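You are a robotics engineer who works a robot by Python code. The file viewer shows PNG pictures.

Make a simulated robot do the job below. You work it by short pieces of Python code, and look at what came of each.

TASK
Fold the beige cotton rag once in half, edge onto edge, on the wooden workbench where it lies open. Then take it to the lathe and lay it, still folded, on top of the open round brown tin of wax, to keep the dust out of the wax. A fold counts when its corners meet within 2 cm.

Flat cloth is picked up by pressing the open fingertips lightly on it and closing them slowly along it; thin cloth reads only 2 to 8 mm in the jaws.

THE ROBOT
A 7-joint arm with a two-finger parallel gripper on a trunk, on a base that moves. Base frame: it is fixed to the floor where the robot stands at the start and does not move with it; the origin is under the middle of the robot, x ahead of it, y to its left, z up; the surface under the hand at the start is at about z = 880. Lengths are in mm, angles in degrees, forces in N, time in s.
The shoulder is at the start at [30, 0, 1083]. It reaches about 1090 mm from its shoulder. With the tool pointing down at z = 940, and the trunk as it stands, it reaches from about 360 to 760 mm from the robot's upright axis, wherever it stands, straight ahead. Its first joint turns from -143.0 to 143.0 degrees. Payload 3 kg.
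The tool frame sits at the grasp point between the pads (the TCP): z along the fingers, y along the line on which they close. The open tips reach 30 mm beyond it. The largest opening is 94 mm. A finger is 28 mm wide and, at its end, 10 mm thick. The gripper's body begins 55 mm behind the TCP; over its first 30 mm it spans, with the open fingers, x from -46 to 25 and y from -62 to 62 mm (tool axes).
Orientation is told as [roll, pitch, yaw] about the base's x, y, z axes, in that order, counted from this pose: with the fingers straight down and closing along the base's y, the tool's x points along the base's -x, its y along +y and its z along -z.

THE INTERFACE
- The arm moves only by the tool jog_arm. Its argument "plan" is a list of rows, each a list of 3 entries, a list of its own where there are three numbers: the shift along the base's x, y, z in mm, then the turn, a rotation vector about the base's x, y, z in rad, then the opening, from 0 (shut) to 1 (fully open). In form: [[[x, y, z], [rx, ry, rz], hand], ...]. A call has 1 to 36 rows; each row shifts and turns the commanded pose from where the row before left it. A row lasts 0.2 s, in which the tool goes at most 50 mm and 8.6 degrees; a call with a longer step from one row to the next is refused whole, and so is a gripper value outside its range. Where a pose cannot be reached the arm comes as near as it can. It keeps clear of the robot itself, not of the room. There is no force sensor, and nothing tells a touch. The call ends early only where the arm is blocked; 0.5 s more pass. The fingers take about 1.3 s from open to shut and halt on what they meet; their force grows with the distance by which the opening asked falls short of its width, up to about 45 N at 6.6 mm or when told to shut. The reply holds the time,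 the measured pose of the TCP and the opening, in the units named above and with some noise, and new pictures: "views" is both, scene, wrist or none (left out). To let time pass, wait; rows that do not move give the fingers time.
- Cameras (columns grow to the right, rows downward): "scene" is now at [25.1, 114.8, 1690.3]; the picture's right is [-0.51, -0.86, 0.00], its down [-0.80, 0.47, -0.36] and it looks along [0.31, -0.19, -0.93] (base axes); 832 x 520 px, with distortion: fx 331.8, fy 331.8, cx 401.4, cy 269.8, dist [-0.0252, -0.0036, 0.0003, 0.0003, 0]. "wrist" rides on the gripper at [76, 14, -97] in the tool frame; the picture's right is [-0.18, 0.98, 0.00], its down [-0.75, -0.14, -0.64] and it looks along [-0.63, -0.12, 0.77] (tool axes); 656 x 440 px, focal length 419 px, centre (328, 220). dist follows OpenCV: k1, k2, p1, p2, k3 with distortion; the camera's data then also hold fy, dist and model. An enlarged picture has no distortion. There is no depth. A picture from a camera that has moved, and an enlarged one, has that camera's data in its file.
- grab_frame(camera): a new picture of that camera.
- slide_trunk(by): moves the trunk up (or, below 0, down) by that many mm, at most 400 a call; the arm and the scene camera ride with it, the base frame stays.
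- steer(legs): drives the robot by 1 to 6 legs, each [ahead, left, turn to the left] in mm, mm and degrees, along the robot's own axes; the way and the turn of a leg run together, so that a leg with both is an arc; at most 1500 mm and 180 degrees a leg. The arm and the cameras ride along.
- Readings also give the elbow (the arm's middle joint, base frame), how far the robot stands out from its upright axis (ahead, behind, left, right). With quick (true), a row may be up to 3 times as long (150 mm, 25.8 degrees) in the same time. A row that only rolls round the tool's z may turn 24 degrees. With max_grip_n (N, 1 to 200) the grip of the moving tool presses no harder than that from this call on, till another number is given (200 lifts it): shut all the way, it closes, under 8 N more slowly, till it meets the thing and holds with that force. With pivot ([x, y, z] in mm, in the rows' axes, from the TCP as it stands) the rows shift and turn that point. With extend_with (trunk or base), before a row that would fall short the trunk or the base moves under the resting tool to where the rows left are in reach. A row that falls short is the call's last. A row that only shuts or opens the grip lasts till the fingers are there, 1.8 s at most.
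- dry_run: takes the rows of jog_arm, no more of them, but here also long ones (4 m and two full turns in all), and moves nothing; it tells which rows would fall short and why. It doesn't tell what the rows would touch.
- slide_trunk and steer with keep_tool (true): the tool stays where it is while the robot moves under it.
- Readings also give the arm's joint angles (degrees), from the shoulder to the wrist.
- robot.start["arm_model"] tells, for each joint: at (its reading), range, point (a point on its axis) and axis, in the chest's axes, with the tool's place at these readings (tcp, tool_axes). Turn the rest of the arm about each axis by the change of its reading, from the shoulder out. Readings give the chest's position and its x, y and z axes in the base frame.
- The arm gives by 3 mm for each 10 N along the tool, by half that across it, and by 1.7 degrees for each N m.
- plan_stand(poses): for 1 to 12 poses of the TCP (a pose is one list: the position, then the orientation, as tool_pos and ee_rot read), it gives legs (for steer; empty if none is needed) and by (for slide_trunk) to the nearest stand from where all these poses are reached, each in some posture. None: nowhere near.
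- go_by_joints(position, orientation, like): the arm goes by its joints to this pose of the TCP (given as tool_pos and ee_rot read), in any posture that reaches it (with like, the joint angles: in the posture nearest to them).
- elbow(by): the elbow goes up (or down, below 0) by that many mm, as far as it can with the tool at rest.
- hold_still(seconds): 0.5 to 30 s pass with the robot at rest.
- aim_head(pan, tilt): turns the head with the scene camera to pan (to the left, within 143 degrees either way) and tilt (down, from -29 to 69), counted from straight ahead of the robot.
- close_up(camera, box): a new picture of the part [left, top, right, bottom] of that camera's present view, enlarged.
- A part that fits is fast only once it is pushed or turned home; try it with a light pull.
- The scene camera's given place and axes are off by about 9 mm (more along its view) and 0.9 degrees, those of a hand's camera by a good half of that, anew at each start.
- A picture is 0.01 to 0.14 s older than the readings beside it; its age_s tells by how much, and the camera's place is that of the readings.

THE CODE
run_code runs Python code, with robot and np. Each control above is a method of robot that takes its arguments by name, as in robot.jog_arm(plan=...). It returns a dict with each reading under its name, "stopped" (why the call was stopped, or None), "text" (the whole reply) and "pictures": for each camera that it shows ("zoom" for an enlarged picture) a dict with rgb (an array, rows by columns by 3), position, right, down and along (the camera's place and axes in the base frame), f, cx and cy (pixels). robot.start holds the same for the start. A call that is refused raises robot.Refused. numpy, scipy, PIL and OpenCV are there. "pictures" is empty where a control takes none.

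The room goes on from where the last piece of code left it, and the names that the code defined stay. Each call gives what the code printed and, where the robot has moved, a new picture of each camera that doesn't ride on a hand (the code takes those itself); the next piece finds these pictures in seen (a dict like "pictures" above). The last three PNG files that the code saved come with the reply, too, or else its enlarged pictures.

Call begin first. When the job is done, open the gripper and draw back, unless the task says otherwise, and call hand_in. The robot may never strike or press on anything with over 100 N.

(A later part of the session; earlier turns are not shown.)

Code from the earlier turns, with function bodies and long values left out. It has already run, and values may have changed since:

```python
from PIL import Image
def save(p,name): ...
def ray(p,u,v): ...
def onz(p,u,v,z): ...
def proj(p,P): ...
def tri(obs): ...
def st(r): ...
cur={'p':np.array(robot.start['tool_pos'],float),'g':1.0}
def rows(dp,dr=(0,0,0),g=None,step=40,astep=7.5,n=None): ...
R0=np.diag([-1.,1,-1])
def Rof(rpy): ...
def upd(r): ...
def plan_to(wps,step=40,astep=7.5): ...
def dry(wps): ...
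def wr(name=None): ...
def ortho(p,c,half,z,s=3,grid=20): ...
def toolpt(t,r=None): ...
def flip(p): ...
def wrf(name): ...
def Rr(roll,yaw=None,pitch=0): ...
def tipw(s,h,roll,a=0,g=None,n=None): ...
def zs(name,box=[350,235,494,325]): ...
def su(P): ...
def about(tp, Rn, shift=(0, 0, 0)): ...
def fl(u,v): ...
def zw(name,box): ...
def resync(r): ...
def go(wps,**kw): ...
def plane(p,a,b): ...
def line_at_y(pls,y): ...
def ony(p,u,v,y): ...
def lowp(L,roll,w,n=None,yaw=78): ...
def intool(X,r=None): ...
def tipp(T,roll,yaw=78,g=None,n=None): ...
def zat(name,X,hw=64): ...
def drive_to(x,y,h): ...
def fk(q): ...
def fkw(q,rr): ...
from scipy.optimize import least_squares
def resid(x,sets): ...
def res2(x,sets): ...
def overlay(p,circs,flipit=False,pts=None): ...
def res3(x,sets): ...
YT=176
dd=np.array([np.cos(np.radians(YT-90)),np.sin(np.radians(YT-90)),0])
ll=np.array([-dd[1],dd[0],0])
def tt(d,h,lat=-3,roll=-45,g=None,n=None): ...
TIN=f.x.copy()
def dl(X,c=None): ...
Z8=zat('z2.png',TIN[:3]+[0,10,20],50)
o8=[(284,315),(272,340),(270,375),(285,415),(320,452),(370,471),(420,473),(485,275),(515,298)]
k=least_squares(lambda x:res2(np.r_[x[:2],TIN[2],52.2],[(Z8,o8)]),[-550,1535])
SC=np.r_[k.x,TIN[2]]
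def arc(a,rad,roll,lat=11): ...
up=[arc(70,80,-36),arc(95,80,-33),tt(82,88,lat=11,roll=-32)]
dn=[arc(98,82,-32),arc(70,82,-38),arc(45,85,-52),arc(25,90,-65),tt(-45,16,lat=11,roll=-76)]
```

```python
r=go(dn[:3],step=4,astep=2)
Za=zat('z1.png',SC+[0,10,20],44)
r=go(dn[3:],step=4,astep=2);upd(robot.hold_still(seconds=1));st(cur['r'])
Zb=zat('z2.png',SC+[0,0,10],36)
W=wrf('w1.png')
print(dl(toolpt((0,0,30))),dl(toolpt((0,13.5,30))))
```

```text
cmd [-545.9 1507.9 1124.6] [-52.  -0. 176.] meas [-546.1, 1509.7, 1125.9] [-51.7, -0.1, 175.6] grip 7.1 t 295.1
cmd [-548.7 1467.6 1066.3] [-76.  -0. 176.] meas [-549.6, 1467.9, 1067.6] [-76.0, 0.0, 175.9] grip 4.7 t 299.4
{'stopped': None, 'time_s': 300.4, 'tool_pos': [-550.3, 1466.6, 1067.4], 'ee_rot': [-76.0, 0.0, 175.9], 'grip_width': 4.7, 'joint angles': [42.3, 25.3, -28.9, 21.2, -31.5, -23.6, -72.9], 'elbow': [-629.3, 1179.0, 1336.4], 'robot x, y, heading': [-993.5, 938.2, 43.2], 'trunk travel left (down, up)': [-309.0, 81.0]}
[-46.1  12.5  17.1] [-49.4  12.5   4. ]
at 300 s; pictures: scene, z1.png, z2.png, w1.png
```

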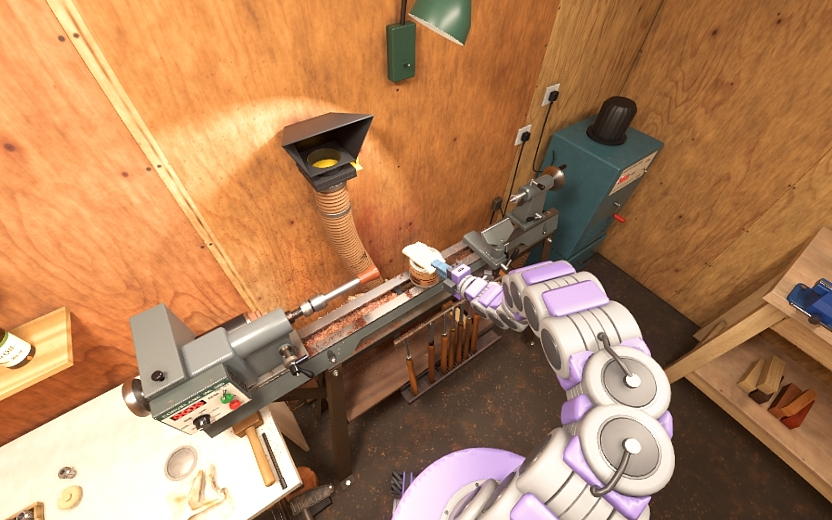

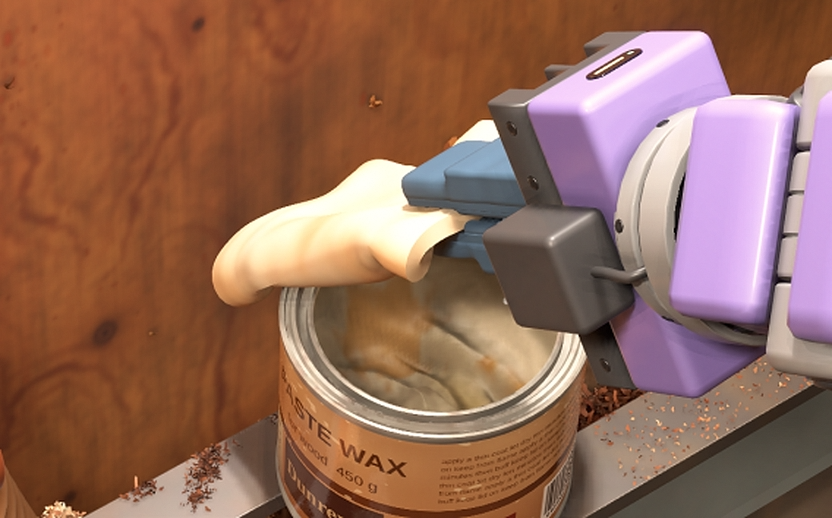

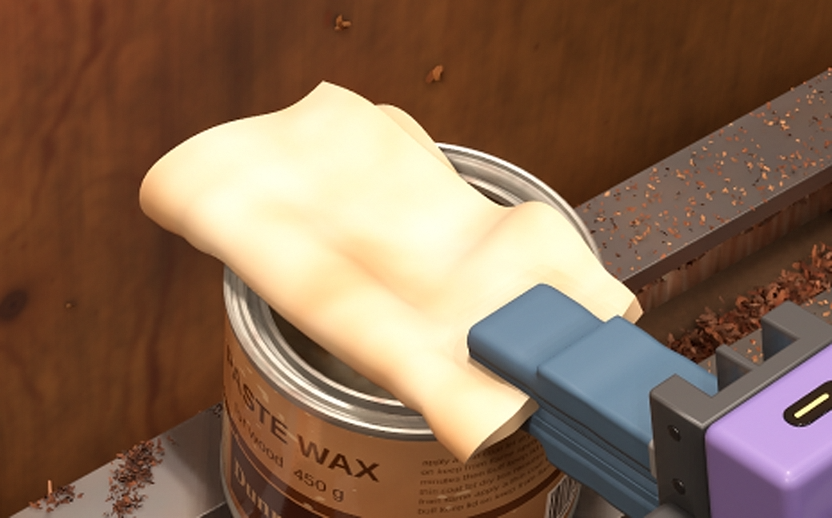

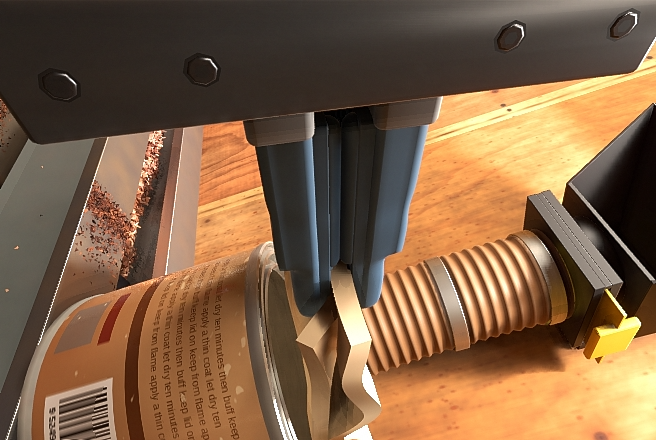

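```python
o9=[(224,275),(228,315),(250,365),(300,412),(360,436),(415,439),(460,146),(520,168),(570,210),(595,250)]
k=least_squares(lambda x:res2(np.r_[x[:2],TIN[2],x[2]],[(Zb,o9)]),[-550,1535,52]);print(k.x,k.fun)
SC=np.r_[k.x[:2],TIN[2]]
for nm,uv,hs in [('foldfar',(140,197),(0,8)),('fold1',(225,268),(4,10)),('fold2',(330,355),(5,12)),('foldnear',(470,462),(8,15)),('A',(323,81),(10,20)),('lowedge',(405,110),(3,8)),('open2',(490,200),(5,12)),('D',(637,300),(20,25))]:
    print(nm,[dl(onz(Zb,*uv,TIN[2]+h),SC) for h in hs])
zw('w1.png',[230,260,498,439]);
```

```text
[-557.6 1531.    52.6] [-0.7 -0.8  0.   1.   0.9 -0.7  0.9  0.7 -0.5 -0.9]
foldfar [array([71.4, 39.1,  0. ]), array([65.9, 43.3,  8. ])]
fold1 [array([34.4, 38.6,  4. ]), array([30.5, 41.8, 10. ])]
fold2 [array([-7. , 35.9,  5. ]), array([-11.1,  39.7,  12. ])]
foldnear [array([-58.5,  31.5,   8. ]), array([-62.2,  35.3,  15. ])]
A [array([ 67. , -22.6,  10. ]), array([ 60.2, -16.4,  20. ])]
lowedge [array([ 49.2, -38.1,   3. ]), array([ 45.9, -34.9,   8. ])]
open2 [array([  8.1, -33.7,   5. ]), array([  3.8, -29.3,  12. ])]
D [array([-51.3, -32. ,  20. ]), array([-54. , -28.8,  25. ])]
at 300 s; pictures: w1.png
```

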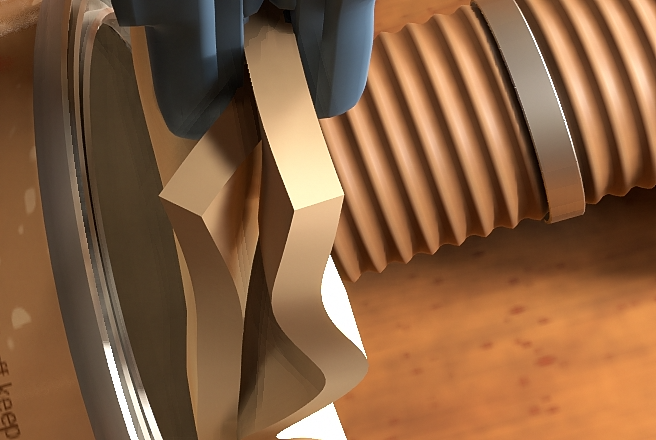

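```python
Zw=zw('w1.png',[190,220,518,440])
t2=TIN.copy();t2[2]-=5
t3=TIN.copy();t3[2]-=10
Image.fromarray(overlay(Zw,[(TIN,(0,255,0)),(t2,(0,0,255)),(t3,(255,0,0))],True)).save('w1.png')
print(dl(toolpt((-14,-12.3,30))),[dl(onz(Zb,469,335,TIN[2]+h),SC) for h in (28,33,38,43)])
```

```text
Traceback (most recent call last):
  File "code77", line 2, in <module>
    Zw=zw('w1.png',[190,220,518,440])
  File "code29", line 7, in zw
    z=robot.close_up(camera='wrist',box=b)['pictures']['zoom'];Image.fromarray(flip(z)).save(name);return z
      ~~~~~~~~~~~~~~^^^^^^^^^^^^^^^^^^^^^^
Refused: -1 is not a number from 0 to 440
at 300 s; pictures: none, as the robot has not moved
```

```python
Zw=zw('w1.png',[190,219,518,439])
t2=TIN.copy();t2[2]-=5
t3=TIN.copy();t3[2]-=10
Image.fromarray(overlay(Zw,[(TIN,(0,255,0)),(t2,(0,0,255)),(t3,(255,0,0))],True)).save('w1.png')
print(dl(toolpt((-14,-12.3,30))),[dl(onz(Zb,469,335,TIN[2]+h),SC) for h in (28,33,38,43)])
```

```text
[-43.1  26.5  29. ] [array([-37.6,  15.6,  28. ]), array([-40.4,  18.5,  33. ]), array([-43.3,  21.4,  38. ]), array([-46.1,  24.3,  43. ])]
at 300 s; pictures: w1.png
```

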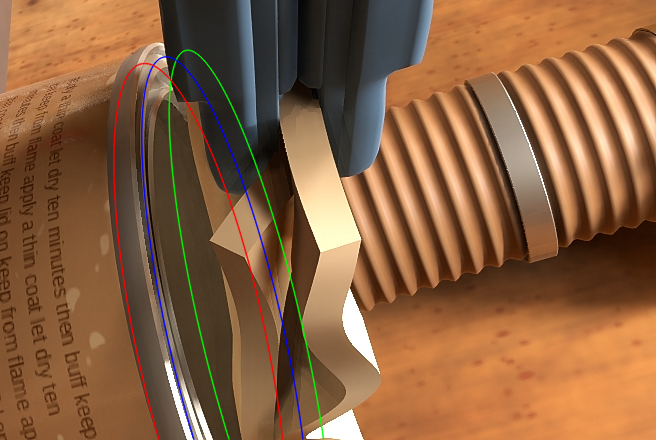

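```python
TIN[2]=1037;TIN[:2]+=ll[:2]*4
r=go([tt(-44,17,lat=3.5,roll=-76)],step=2)
Za=zat('z1.png',SC+[0,0,10],36)
Lp=cur['p']+cur['R']@R0@np.array([0,2.3,30])
r=go([lowp(Lp,-76,30,5,yaw=YT),(None,None,None,2)])
W=wrf('w1.png')
Zc=zat('z1.png',SC+[0,0,10],36)
r=go([lowp(Lp-dd*6,-76,30,4,yaw=YT),(None,None,None,1)])
Zd=zat('z2.png',SC+[0,0,10],36)
```

```text
cmd [-545.1 1468.3 1061.3] [-76.   0. 176.] meas [-546.1, 1469.5, 1062.4] [-76.0, 0.0, 175.9] grip 4.7 t 302.1
cmd [-544.9 1471.4 1073.6] [-76.   0. 176.] meas [-546.9, 1472.8, 1075.2] [-76.5, -0.1, 175.8] grip 30.5 t 303.6
cmd [-545.3 1465.4 1073.6] [-76.   0. 176.] meas [-547.9, 1468.3, 1075.5] [-76.5, -0.1, 175.8] grip 30.5 t 304.7
at 305 s; pictures: scene, w1.png, z1.png, z2.png
```

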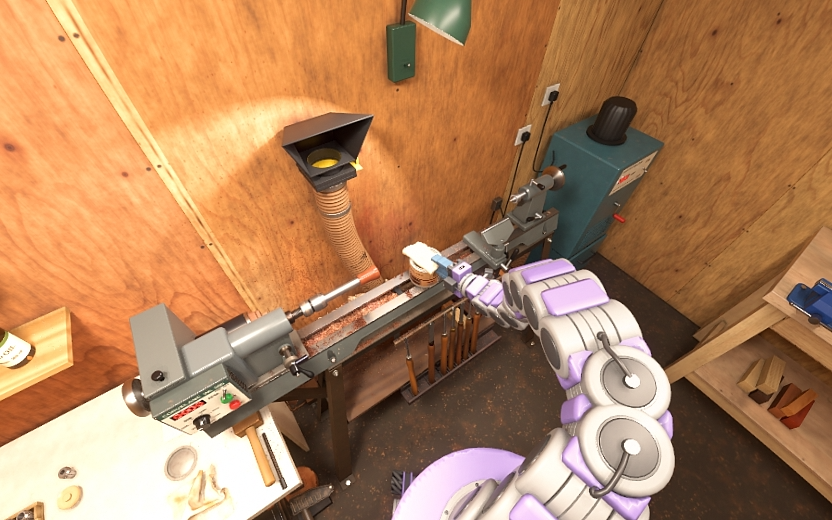

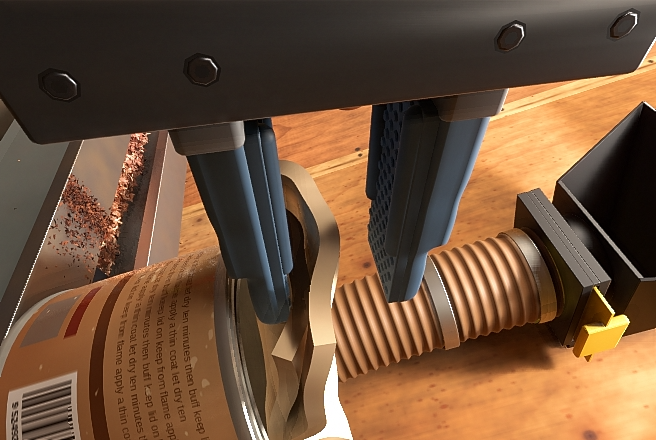

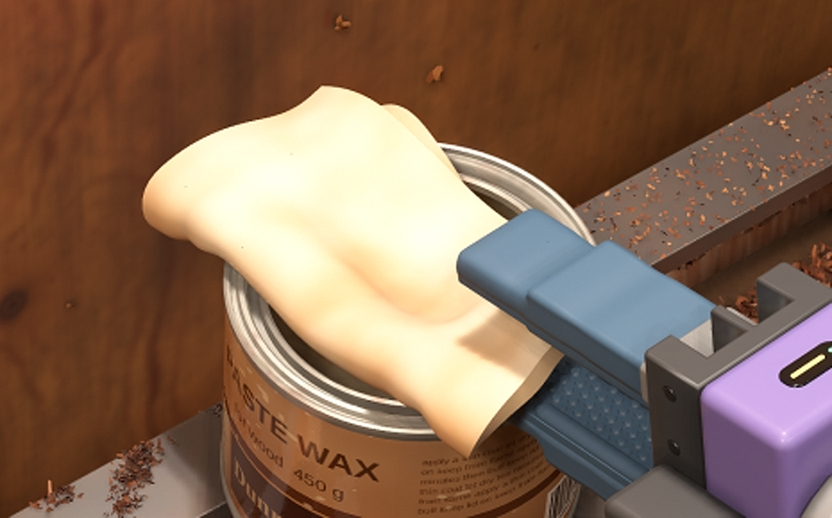

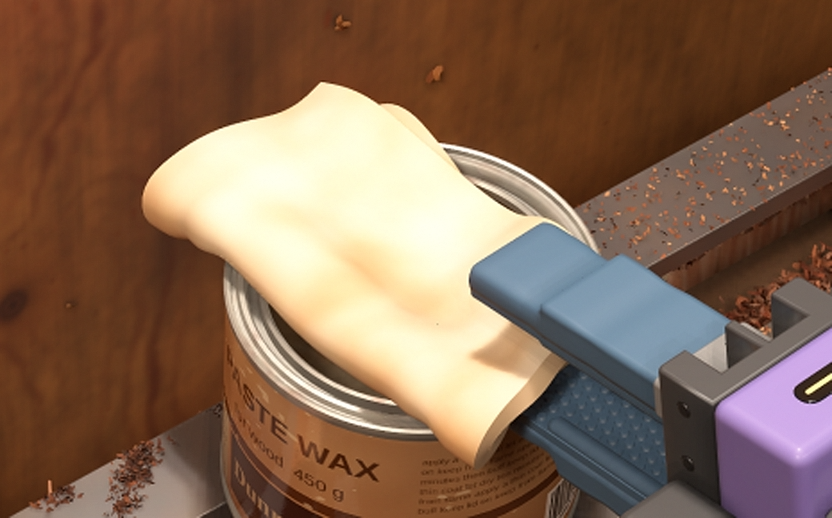

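```python
r=go([lowp(Lp-dd*6+[0,0,2.5],-76,30,2,yaw=YT),(None,None,None,1)])
r=go([lowp(Lp-dd*16+[0,0,2.5],-76,30,5,yaw=YT),(None,None,None,1)])
print(dl(toolpt((0,15,30))))
W=wrf('w1.png')
Zd=zat('z2.png',SC+[0,0,10],36)
```

```text
cmd [-545.3 1465.4 1076.1] [-76.  -0. 176.] meas [-547.0, 1467.1, 1075.8] [-76.3, -0.2, 175.8] grip 30.5 t 305.4
cmd [-546.  1455.4 1076.1] [-76.  -0. 176.] meas [-547.4, 1456.3, 1076.8] [-76.3, -0.2, 175.8] grip 30.5 t 306.8
[-59.7   4.9  18.1]
at 307 s; pictures: scene, w1.png, z2.png
```

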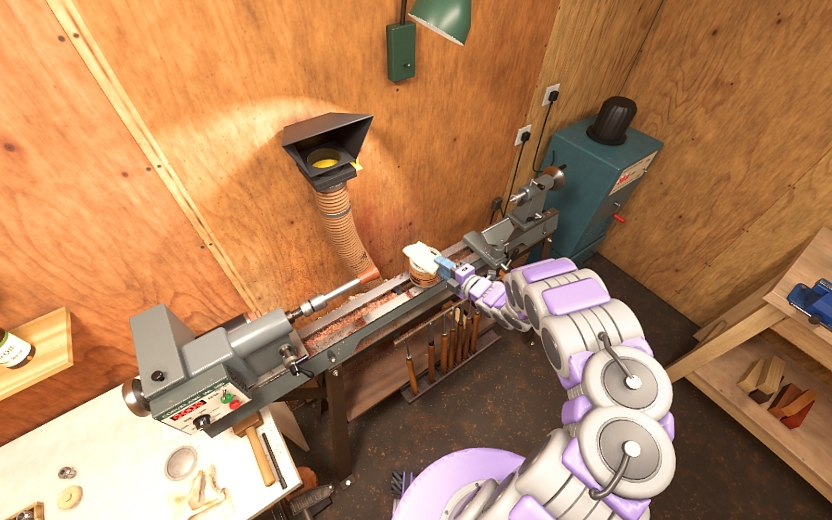

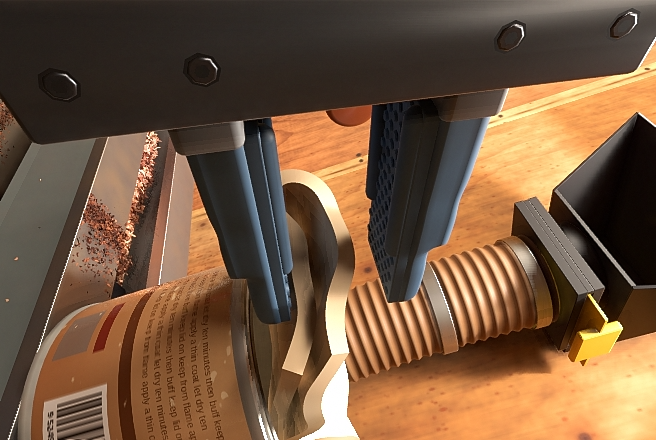

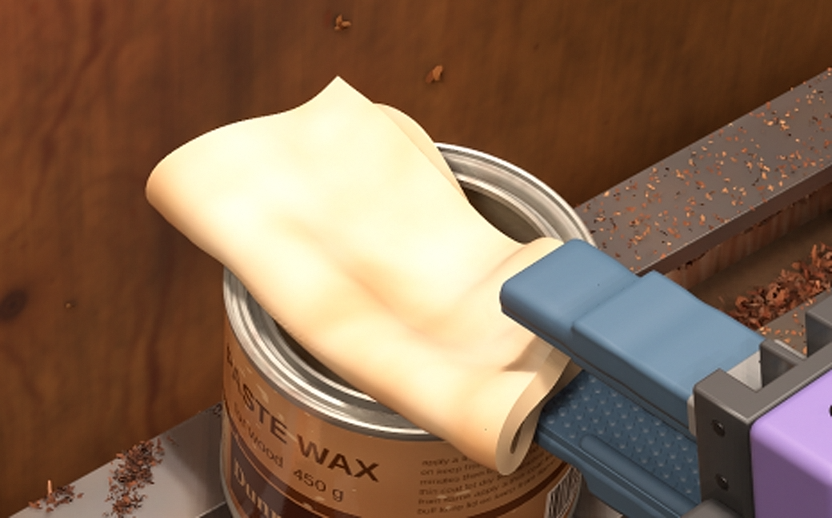

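```python
def rep(Z,items):
    for nm,uv,hs in items: print(nm,[dl(onz(Z,*uv,SC[2]+h),SC) for h in hs])
rep(Zd,[('foldfar',(147,190),(2,8)),('fold1',(225,268),(6,)),('fold2',(330,372),(5,10)),('foldnear',(505,473),(18,22)),('A',(337,76),(10,20)),('lowedge',(400,110),(3,8)),('open2',(480,215),(0,6)),('open3',(520,243),(3,10))])
print(intool(onz(W,*fl(292,371),1058)),intool(onz(W,*fl(340,352),1068)))
Lq=Lp-dd*16+np.array([0,0,2.5])
r=go([lowp(Lq,-76,8,5,yaw=YT),(None,None,0,1),(None,None,0,1)])
W=wrf('w1.png')
Zd=zat('z2.png',SC+[0,0,10],36)
```

```text
foldfar [array([70.8, 36.9,  2. ]), array([66.6, 40.1,  8. ])]
fold1 [array([33. , 39.6,  6. ])]
fold2 [array([-11.6,  39.5,   5. ]), array([-14.5,  42.1,  10. ])]
foldnear [array([-72. ,  32.1,  18. ]), array([-74.1,  34.3,  22. ])]
A [array([ 66., -27.,  10.]), array([ 59.1, -20.8,  20. ])]
lowedge [array([ 49.9, -37.1,   3. ]), array([ 46.6, -33.9,   8. ])]
open2 [array([  8.6, -31.2,   0. ]), array([  4.9, -27.4,   6. ])]
open3 [array([ -7.6, -31.3,   3. ]), array([-11.7, -26.9,  10. ])]
[36.5 15.7 14.4] [24.8  0.  36.7]
cmd [-546.2 1452.8 1065.4] [-76.  -0. 176.] meas [-547.9, 1453.6, 1066.1] [-75.9, 0.1, 176.0] grip 4.4 t 308.7
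at 309 s; pictures: scene, w1.png, z2.png
```

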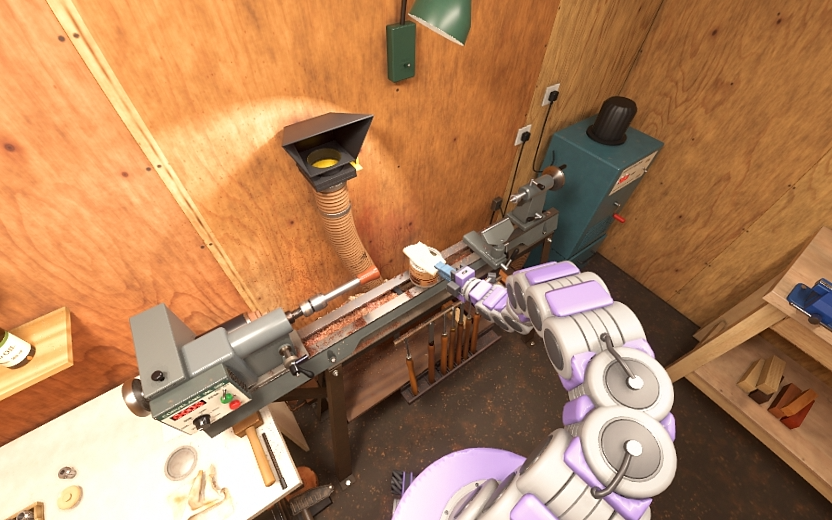

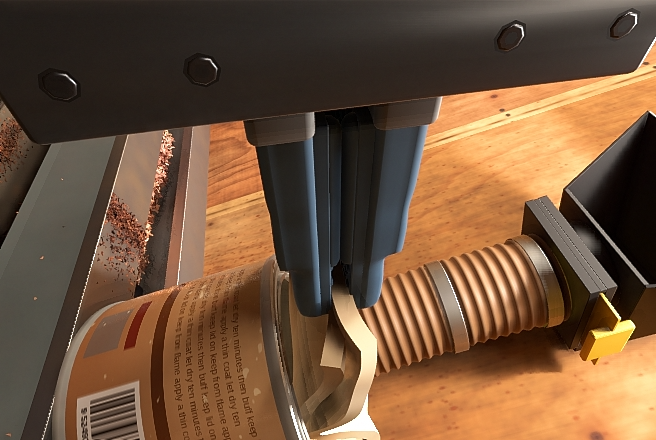

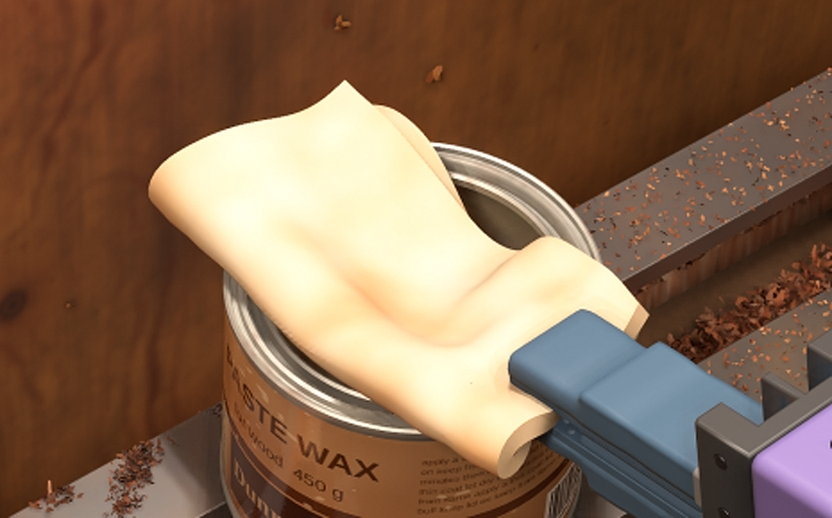

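```python
print(dl(toolpt((0,0,30))))
up=[arc(22,103,-66,3.5),arc(45,94,-52,2),arc(70,90,-38,-3),arc(90,90,-34,-4)]
dn=[arc(70,90,-38,-4),arc(45,94,-52,-4),arc(25,100,-65,-4),tt(-57,16,lat=-4,roll=-78)]
print(robot.dry_run(plan=plan_to(up+dn,step=15,astep=6)[0])['text'])
r=go(up[:1],step=4,astep=2)
W=wrf('w1.png')
Za=zat('z1.png',SC+[0,10,20],44)
```

```text
[-58.9   5.2  21.8]
every row is in reach
cmd [-545.1 1468.5 1090.8] [-66.   0. 176.] meas [-547.1, 1469.0, 1094.1] [-66.0, -0.1, 175.6] grip 4.4 t 311.4
at 311 s; pictures: scene, w1.png, z1.png
```

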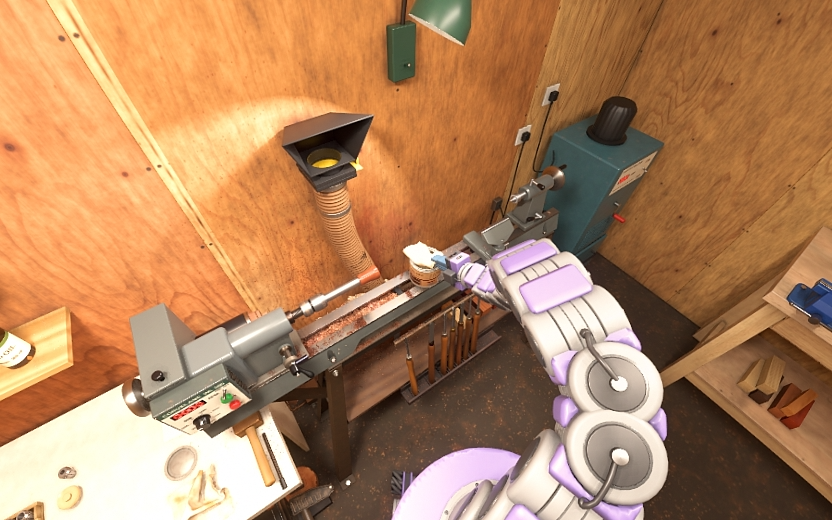

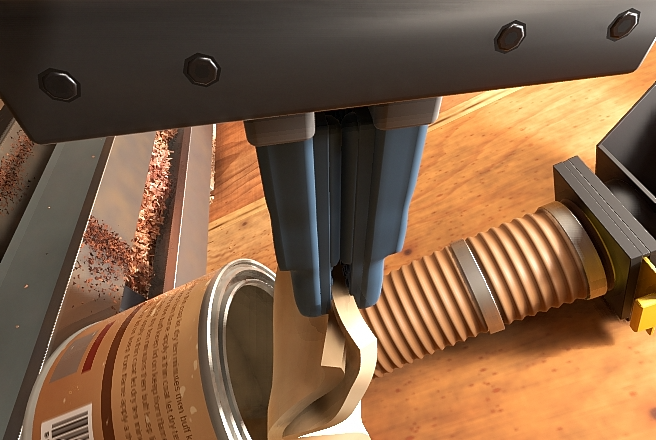

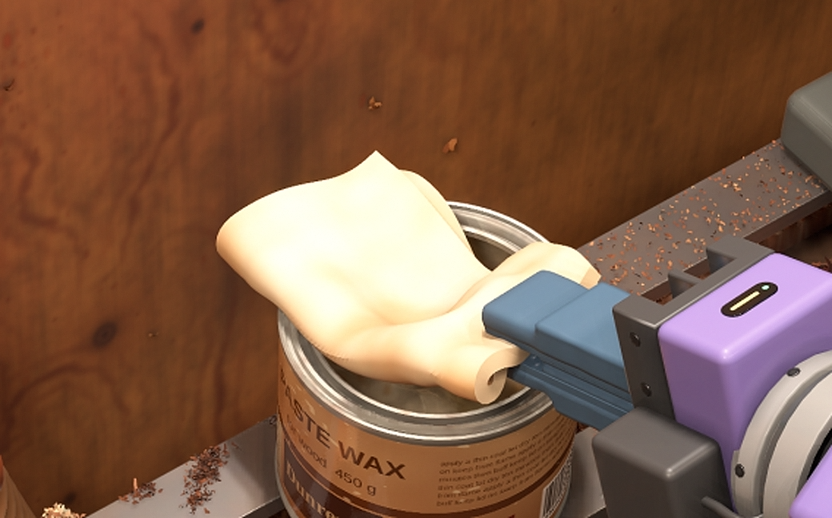

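```python
r=go([arc(35,106,-58,3),arc(52,104,-48,1)],step=4,astep=2)
Za=zat('z1.png',SC+[0,10,30],50)
W=wrf('w1.png')
```

```text
cmd [-540.1 1504.9 1142. ] [-48.   0. 176.] meas [-539.4, 1507.6, 1142.2] [-47.8, 0.2, 175.6] grip 4.4 t 315.4
at 316 s; pictures: scene, z1.png, w1.png
```

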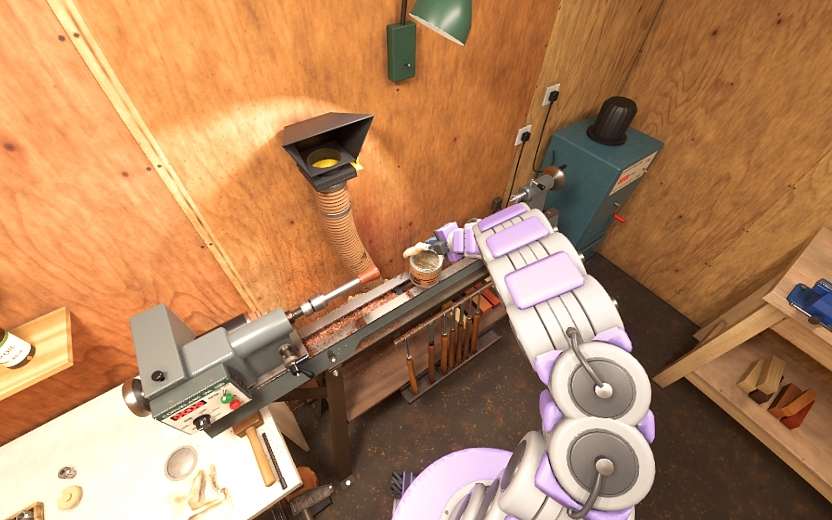

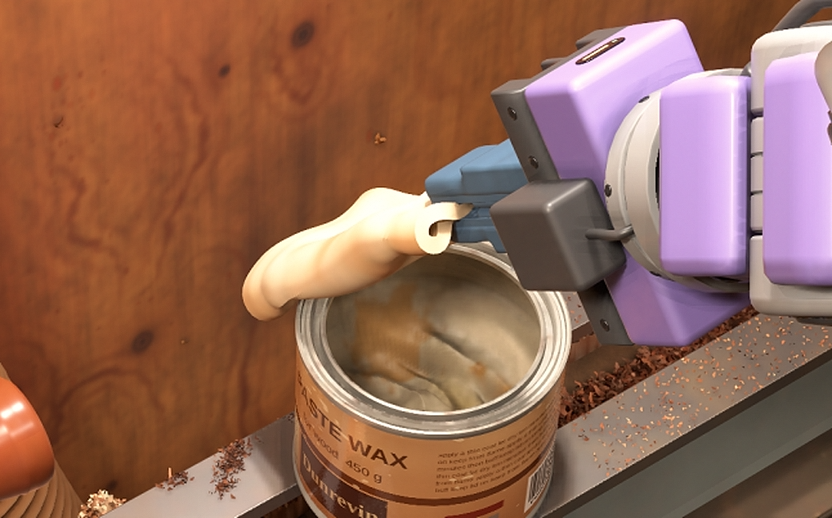

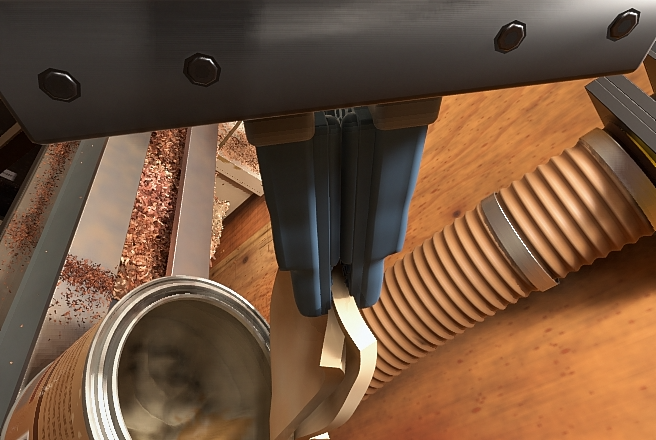

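```python
r=go([arc(75,101,-38,-2),arc(98,96,-34,-3),(None,None,None,2)],step=4,astep=2)
Za=zat('z1.png',SC+[0,10,30],50)
dn=[arc(88,90,-34,-3),arc(70,90,-40,-3),arc(45,94,-53,-3),arc(25,100,-66,-3),tt(-57,19,lat=-3,roll=-78)]
r=go(dn,step=4,astep=2);upd(robot.hold_still(seconds=0.6))
print(dl(toolpt((0,0,30))))
Zb=zat('z2.png',SC+[0,0,10],36)
W=wrf('w1.png')
```

```text
cmd [-530.3 1587.3 1159.9] [-34.   0. 176.] meas [-531.1, 1589.7, 1159.6] [-34.3, 0.2, 175.6] grip 4.4 t 320.6
cmd [-539.6 1454.7 1062.2] [-78.   0. 176.] meas [-539.0, 1454.5, 1063.1] [-78.0, -0.2, 175.6] grip 4.0 t 331.9
[-57.2  -3.8  20. ]
at 333 s; pictures: scene, z1.png, z2.png, w1.png
```

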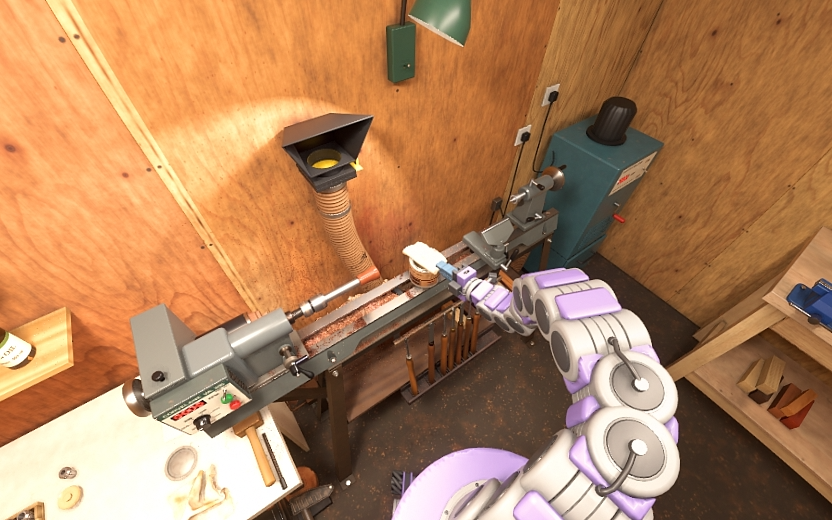

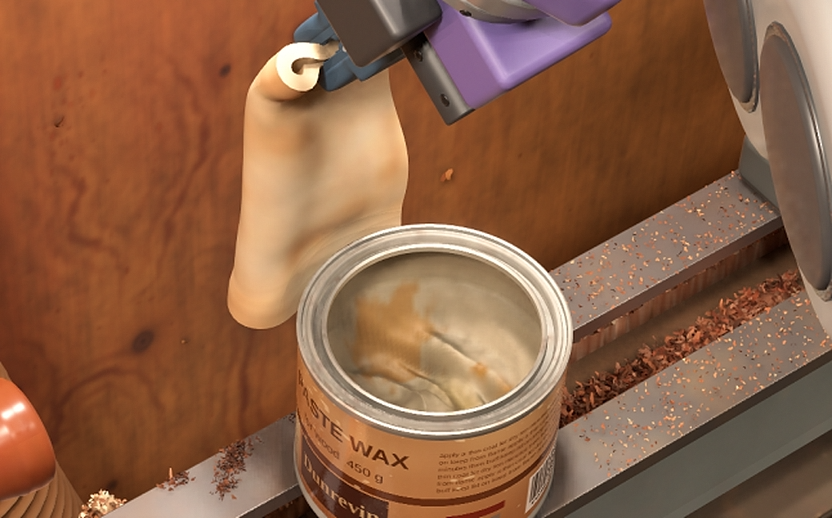

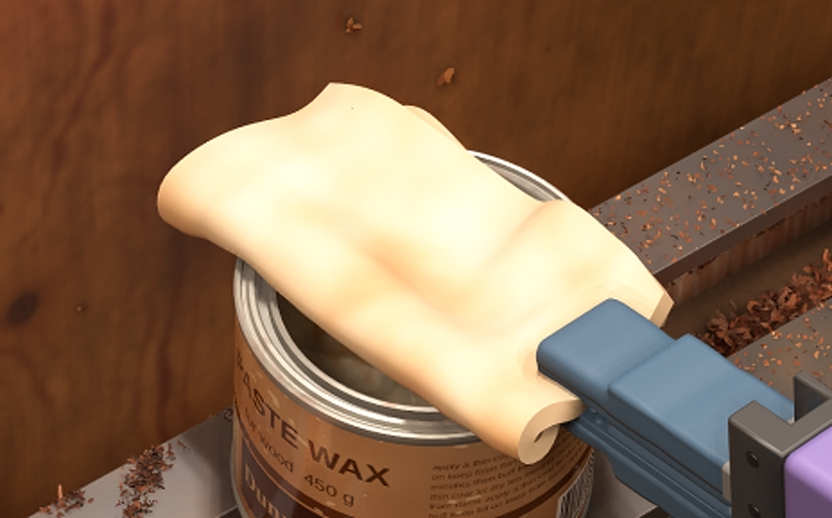

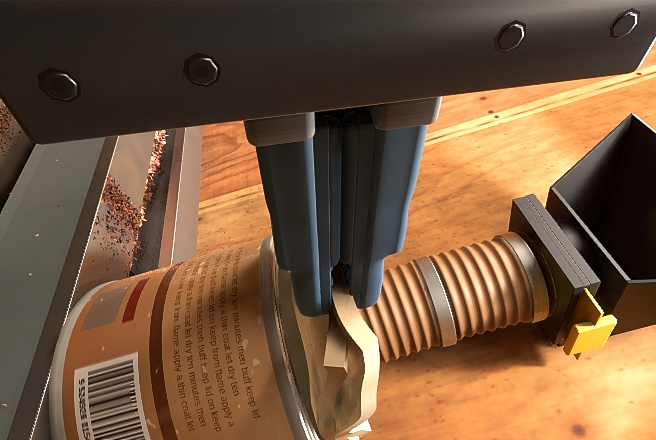

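```python
Zw=zw('w1.png',[190,219,518,439])
Image.fromarray(overlay(Zw,[(TIN,(0,255,0))],True)).save('w1.png')
rep(Zb,[('foldfar',(158,203),(2,8)),('fold1',(243,262),(6,)),('fold2',(350,357),(5,10)),('foldnear',(528,463),(16,20)),('A',(331,83),(10,20)),('lowedge',(425,112),(3,8)),('open2',(500,175),(6,10)),('D',(672,298),(20,25)),('fingercorner',(538,350),(32,))])
print(dl(toolpt((-14,-12,30))))
```

```text
foldfar [array([68. , 38.8,  2. ]), array([63.9, 42. ,  8. ])]
fold1 [array([34.5, 35.7,  6. ])]
fold2 [array([-8.2, 33.3,  5. ]), array([-11.1,  36. ,  10. ])]
foldnear [array([-69.6,  25.4,  16. ]), array([-71.6,  27.6,  20. ])]
A [array([ 67.9, -22.6,  10. ]), array([ 61. , -16.4,  20. ])]
lowedge [array([ 47.9, -40.7,   3. ]), array([ 44.7, -37.6,   8. ])]
open2 [array([ 15.4, -40. ,   6. ]), array([ 12.9, -37.5,  10. ])]
D [array([-53.9, -38.6,  20. ]), array([-56.6, -35.4,  25. ])]
fingercorner [array([-52. ,   8.2,  32. ])]
[-54.7  10.2  31.7]
at 333 s; pictures: w1.png
```

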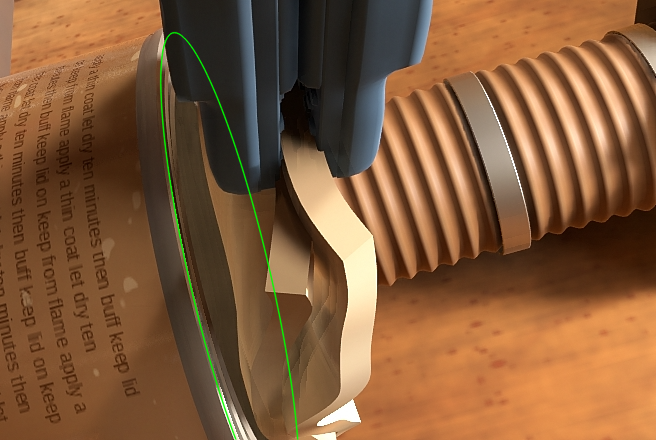

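```python
r=go([tt(-58,15.5,lat=-2,roll=-78)],step=2)
Lp=cur['p']+cur['R']@R0@np.array([0,2,30])
r=go([lowp(Lp+[0,0,1],-78,40,6,yaw=YT),(None,None,None,2)])
Za=zat('z1.png',SC+[0,0,10],36)
r=go([lowp(Lp-dd*5+[0,0,-3],-78,40,3,yaw=YT),lowp(Lp-dd*9+[0,0,-14],-78,50,4,yaw=YT),lowp(Lp-dd*14+[0,0,-24],-78,70,4,yaw=YT),(None,None,None,2)])
W=wrf('w1.png')
r=go([lowp(Lp-dd*70+[0,0,-18],-78,94,6,yaw=YT)]);upd(robot.hold_still(seconds=1))
Zb=zat('z2.png',SC+[0,0,10],36)
```

```text
cmd [-540.6 1453.8 1058.7] [-78.  -0. 176.] meas [-539.9, 1455.2, 1060.0] [-78.0, -0.3, 175.6] grip 4.0 t 333.3
cmd [-540.4 1457.5 1077.3] [-78.  -0. 176.] meas [-540.0, 1457.4, 1077.3] [-78.0, -0.1, 175.6] grip 40.4 t 334.9
cmd [-541.1 1446.6 1067. ] [-78.  -0. 176.] meas [-542.2, 1447.9, 1067.5] [-77.9, -0.3, 175.8] grip 69.7 t 337.7
cmd [-544.9 1393.3 1084.8] [-78.  -0. 176.] meas [-546.0, 1392.6, 1087.8] [-78.1, -0.1, 175.7] grip 93.5 t 339.4
at 340 s; pictures: scene, z1.png, w1.png, z2.png
```

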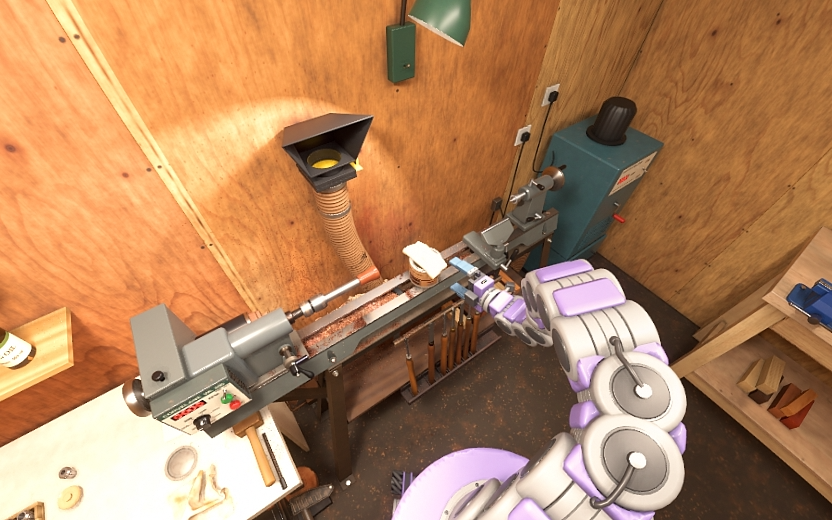

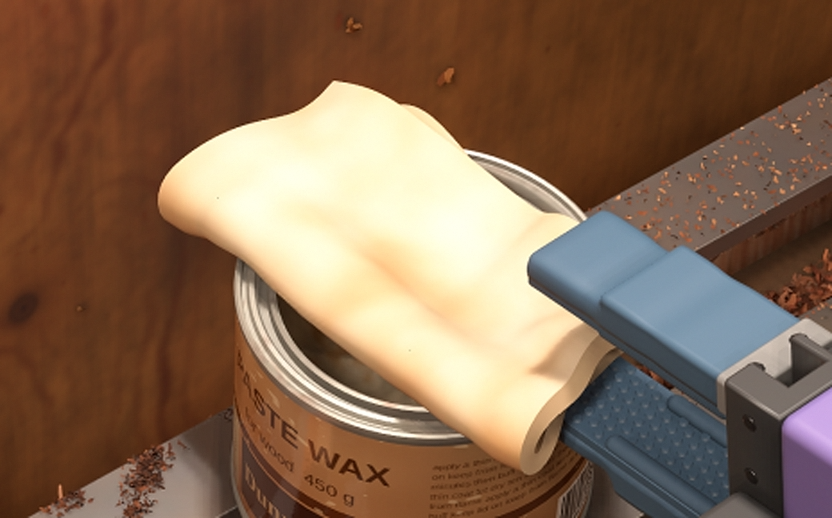

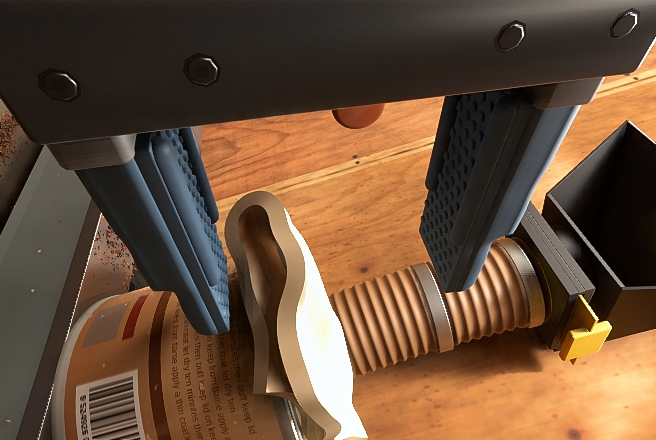

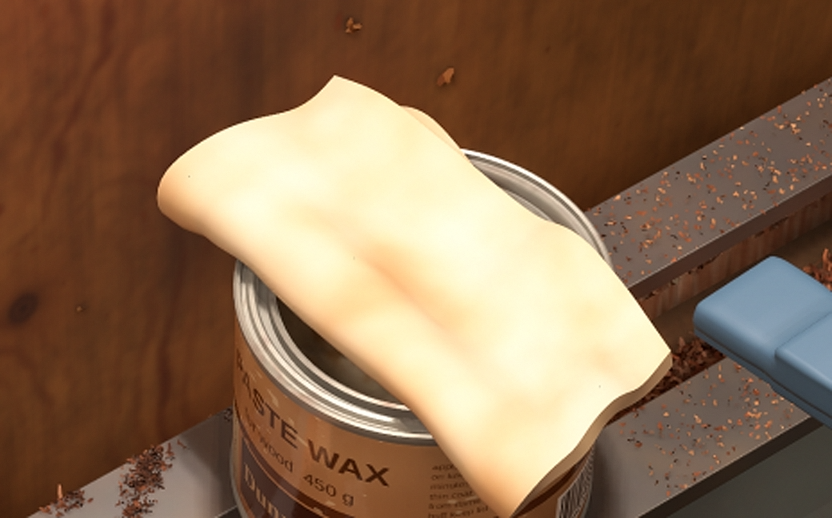

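```python
r=go([tt(-130,110,lat=-10,roll=-60,g=1),tt(-20,120,lat=-30,roll=-30)],step=15,astep=4);upd(robot.hold_still(seconds=1));st(cur['r'])
V1=wrf('w1.png')
r=go([tt(15,75,lat=-40,roll=-25)],step=10,astep=4);upd(robot.hold_still(seconds=1))
V2=wrf('w2.png')
```

```text
cmd [-509. 1504. 1183.] [-30.   0. 176.] meas [-511.2, 1506.4, 1182.5] [-30.1, 0.1, 175.9] grip 93.5 t 344.0
{'stopped': None, 'time_s': 345.0, 'tool_pos': [-510.8, 1506.8, 1184.2], 'ee_rot': [-30.4, 0.0, 175.9], 'grip_width': 93.5, 'joint angles': [27.8, 19.7, -20.8, 13.0, -128.1, -14.9, 28.7], 'elbow': [-656.9, 1247.2, 1509.3], 'robot x, y, heading': [-993.5, 938.2, 43.2], 'trunk travel left (down, up)': [-309.0, 81.0]}
cmd [-496.5 1540.6 1139.2] [-25.   0. 176.] meas [-496.4, 1541.3, 1139.7] [-25.3, -0.1, 176.0] grip 93.5 t 347.3
at 348 s; pictures: scene, w1.png, w2.png
```

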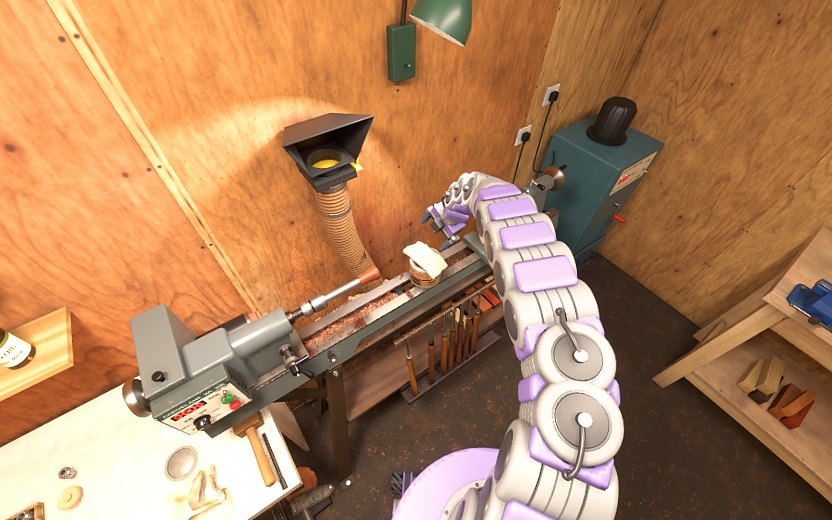

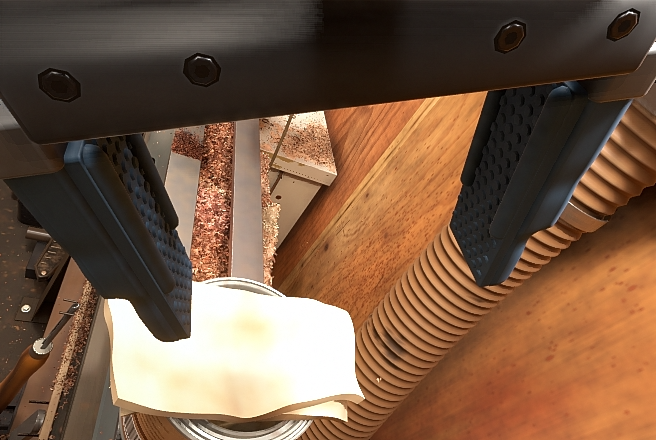

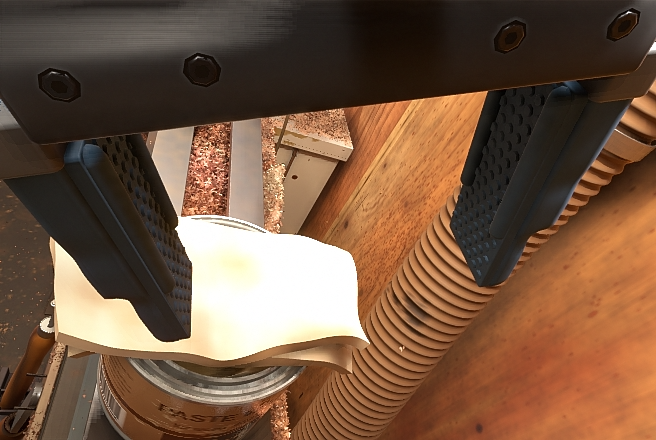

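```python
V2a=zw('z1.png',[290,300,410,380]);V2b=zw('z2.png',[20,300,140,380])
r=go([tt(-35,70,lat=-45,roll=-25)],step=10,astep=4);upd(robot.hold_still(seconds=1))
V3=wrf('w2.png')
```

```text
cmd [-495.  1490.3 1134.2] [-25.   0. 176.] meas [-497.0, 1492.1, 1134.4] [-25.3, 0.1, 175.8] grip 93.5 t 350.1
at 351 s; pictures: scene, z1.png, z2.png, w2.png
```

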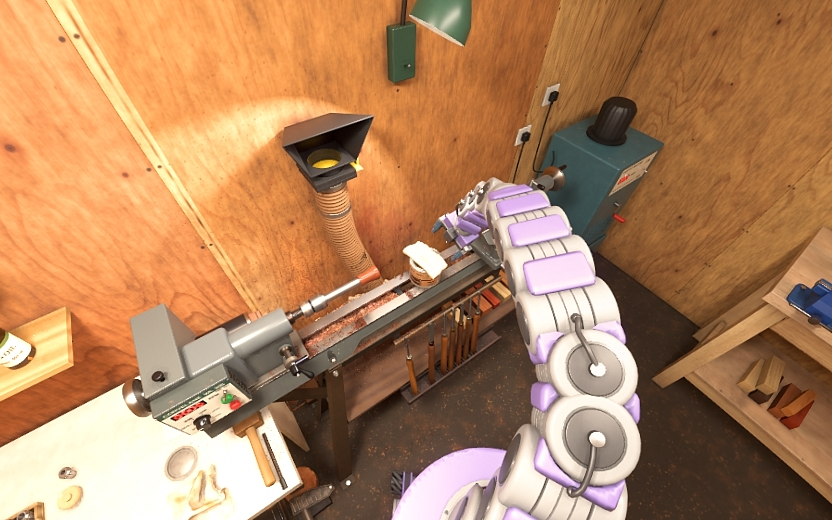

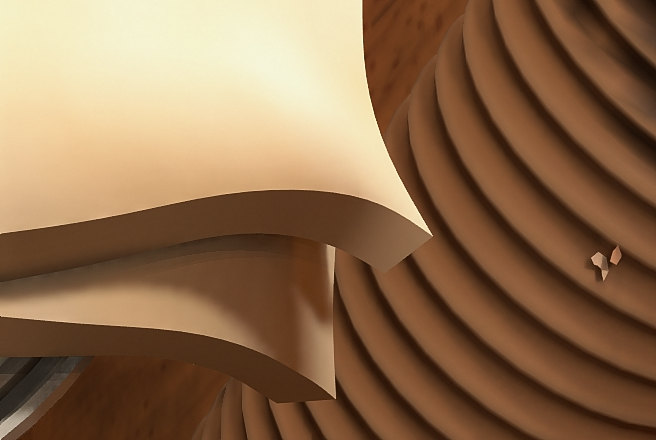

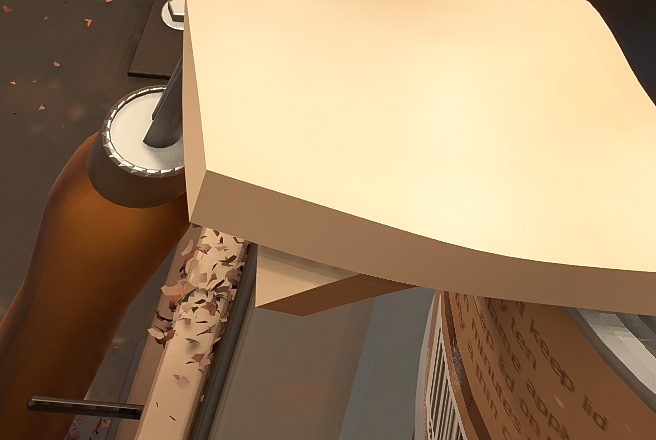

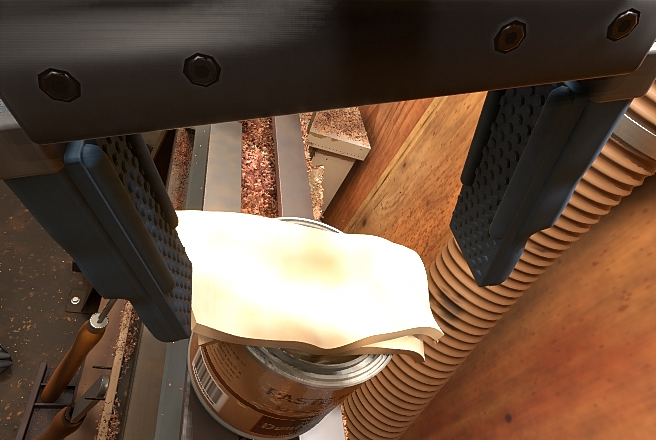

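```python
V3a=zw('z1.png',[360,295,480,375]);V3b=zw('z2.png',[150,295,270,375])
A,ra=tri([(V1,*fl(364.5,398)),(V2a,*fl(433,237)),(V3,*fl(444,334))])
B,rb=tri([(V1,*fl(347.5,420)),(V2a,*fl(336,399)),(V3,*fl(425,360))])
D,rd=tri([(V1,*fl(114,400)),(V2b,*fl(207,170)),(V3,*fl(197,323))])
print(dl(A),ra,dl(B),rb,np.linalg.norm(A-B));print(dl(D),rd)
```

```text
[ 75.6 -28.8   7.2] [0.5 0.4 0.7] [ 74.9 -35.  -14.8] [0.9 0.7 0.5] 22.903636915526857
[-66.3 -30.7  14.6] [1.1 0.7 1.2]
at 351 s; pictures: z1.png, z2.png
```

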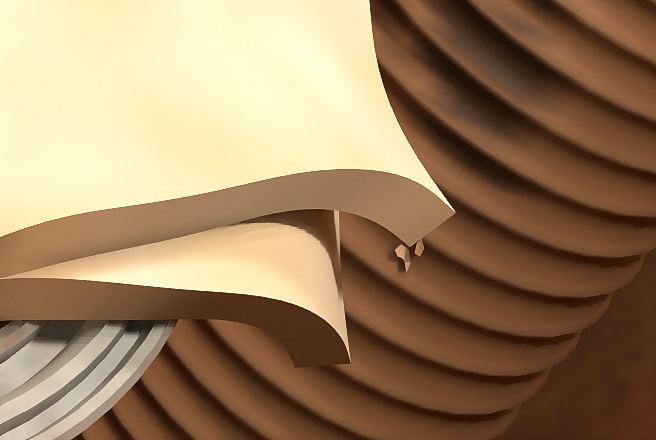

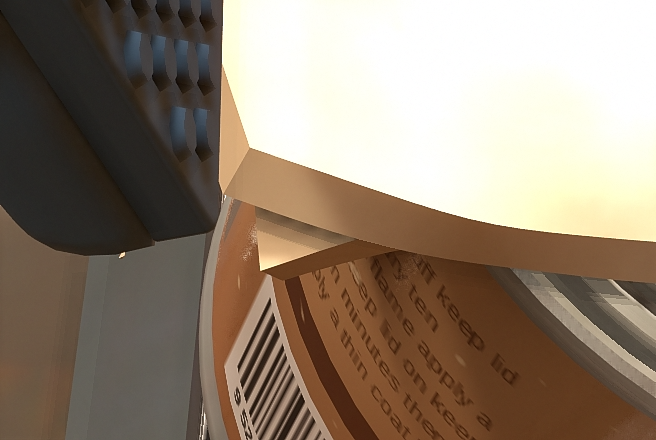

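```python
def corner(obs):
    # obs: (pic,(top),(bottom)) -> mid-thickness point
    return tri([(p,*fl((a[0]+b[0])/2,(a[1]+b[1])/2)) for p,a,b in obs])
A,ra=corner([(V2a,(433,237),(383,273)),(V3a,(456,212),(411,249))])
B,rb=corner([(V2a,(336,399),(279,403)),(V3a,(351,363),(296,367))])
D,rd=corner([(V2b,(207,170),(189,221)),(V3b,(250,148),(224,193))])
C,rc=corner([(V2b,(257,307),(303,316)),(V3b,(261,269),(287,279))])
print(dl(A),ra,dl(B),rb,np.linalg.norm(A-B));print(dl(D),rd,dl(C),rc,np.linalg.norm(C-D))
rim=[(V1,[(200,280),(240,277),(270,285),(285,295),(170,420),(190,438),(310,422),(298,438)]),(V2,[(190,215),(230,217),(265,228),(130,360),(160,385),(210,399),(260,394),(290,380),(305,367)]),(V3,[(285,217),(320,221),(250,350),(280,372),(330,384),(370,375),(391,356)])]
rs=[(p,[fl(*a) for a in q_]) for p,q_ in rim]
f=least_squares(res3,TIN,args=(rs,));print(f.x,dl(f.x[:3]),f.fun.std())
Image.fromarray(np.hstack([overlay(V2,[(f.x,(0,255,0))],True),overlay(V3,[(f.x,(0,255,0))],True)])).save('o.png')
```

```text
[ 72.  -30.9   6.9] [0.4 0.4] [ 71.1 -35.9 -15.3] [0.3 0.3] 22.765598927693468
[-66.4 -31.4  12.6] [0.5 0.5] [-60.9 -33.8  -0. ] [0.5 0.5] 14.045332165388114
[-538.1 1544.  1034.3   54.6] [ 2.9  1.8 -2.7] 0.8242877223879574
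at 351 s; pictures: o.png
```

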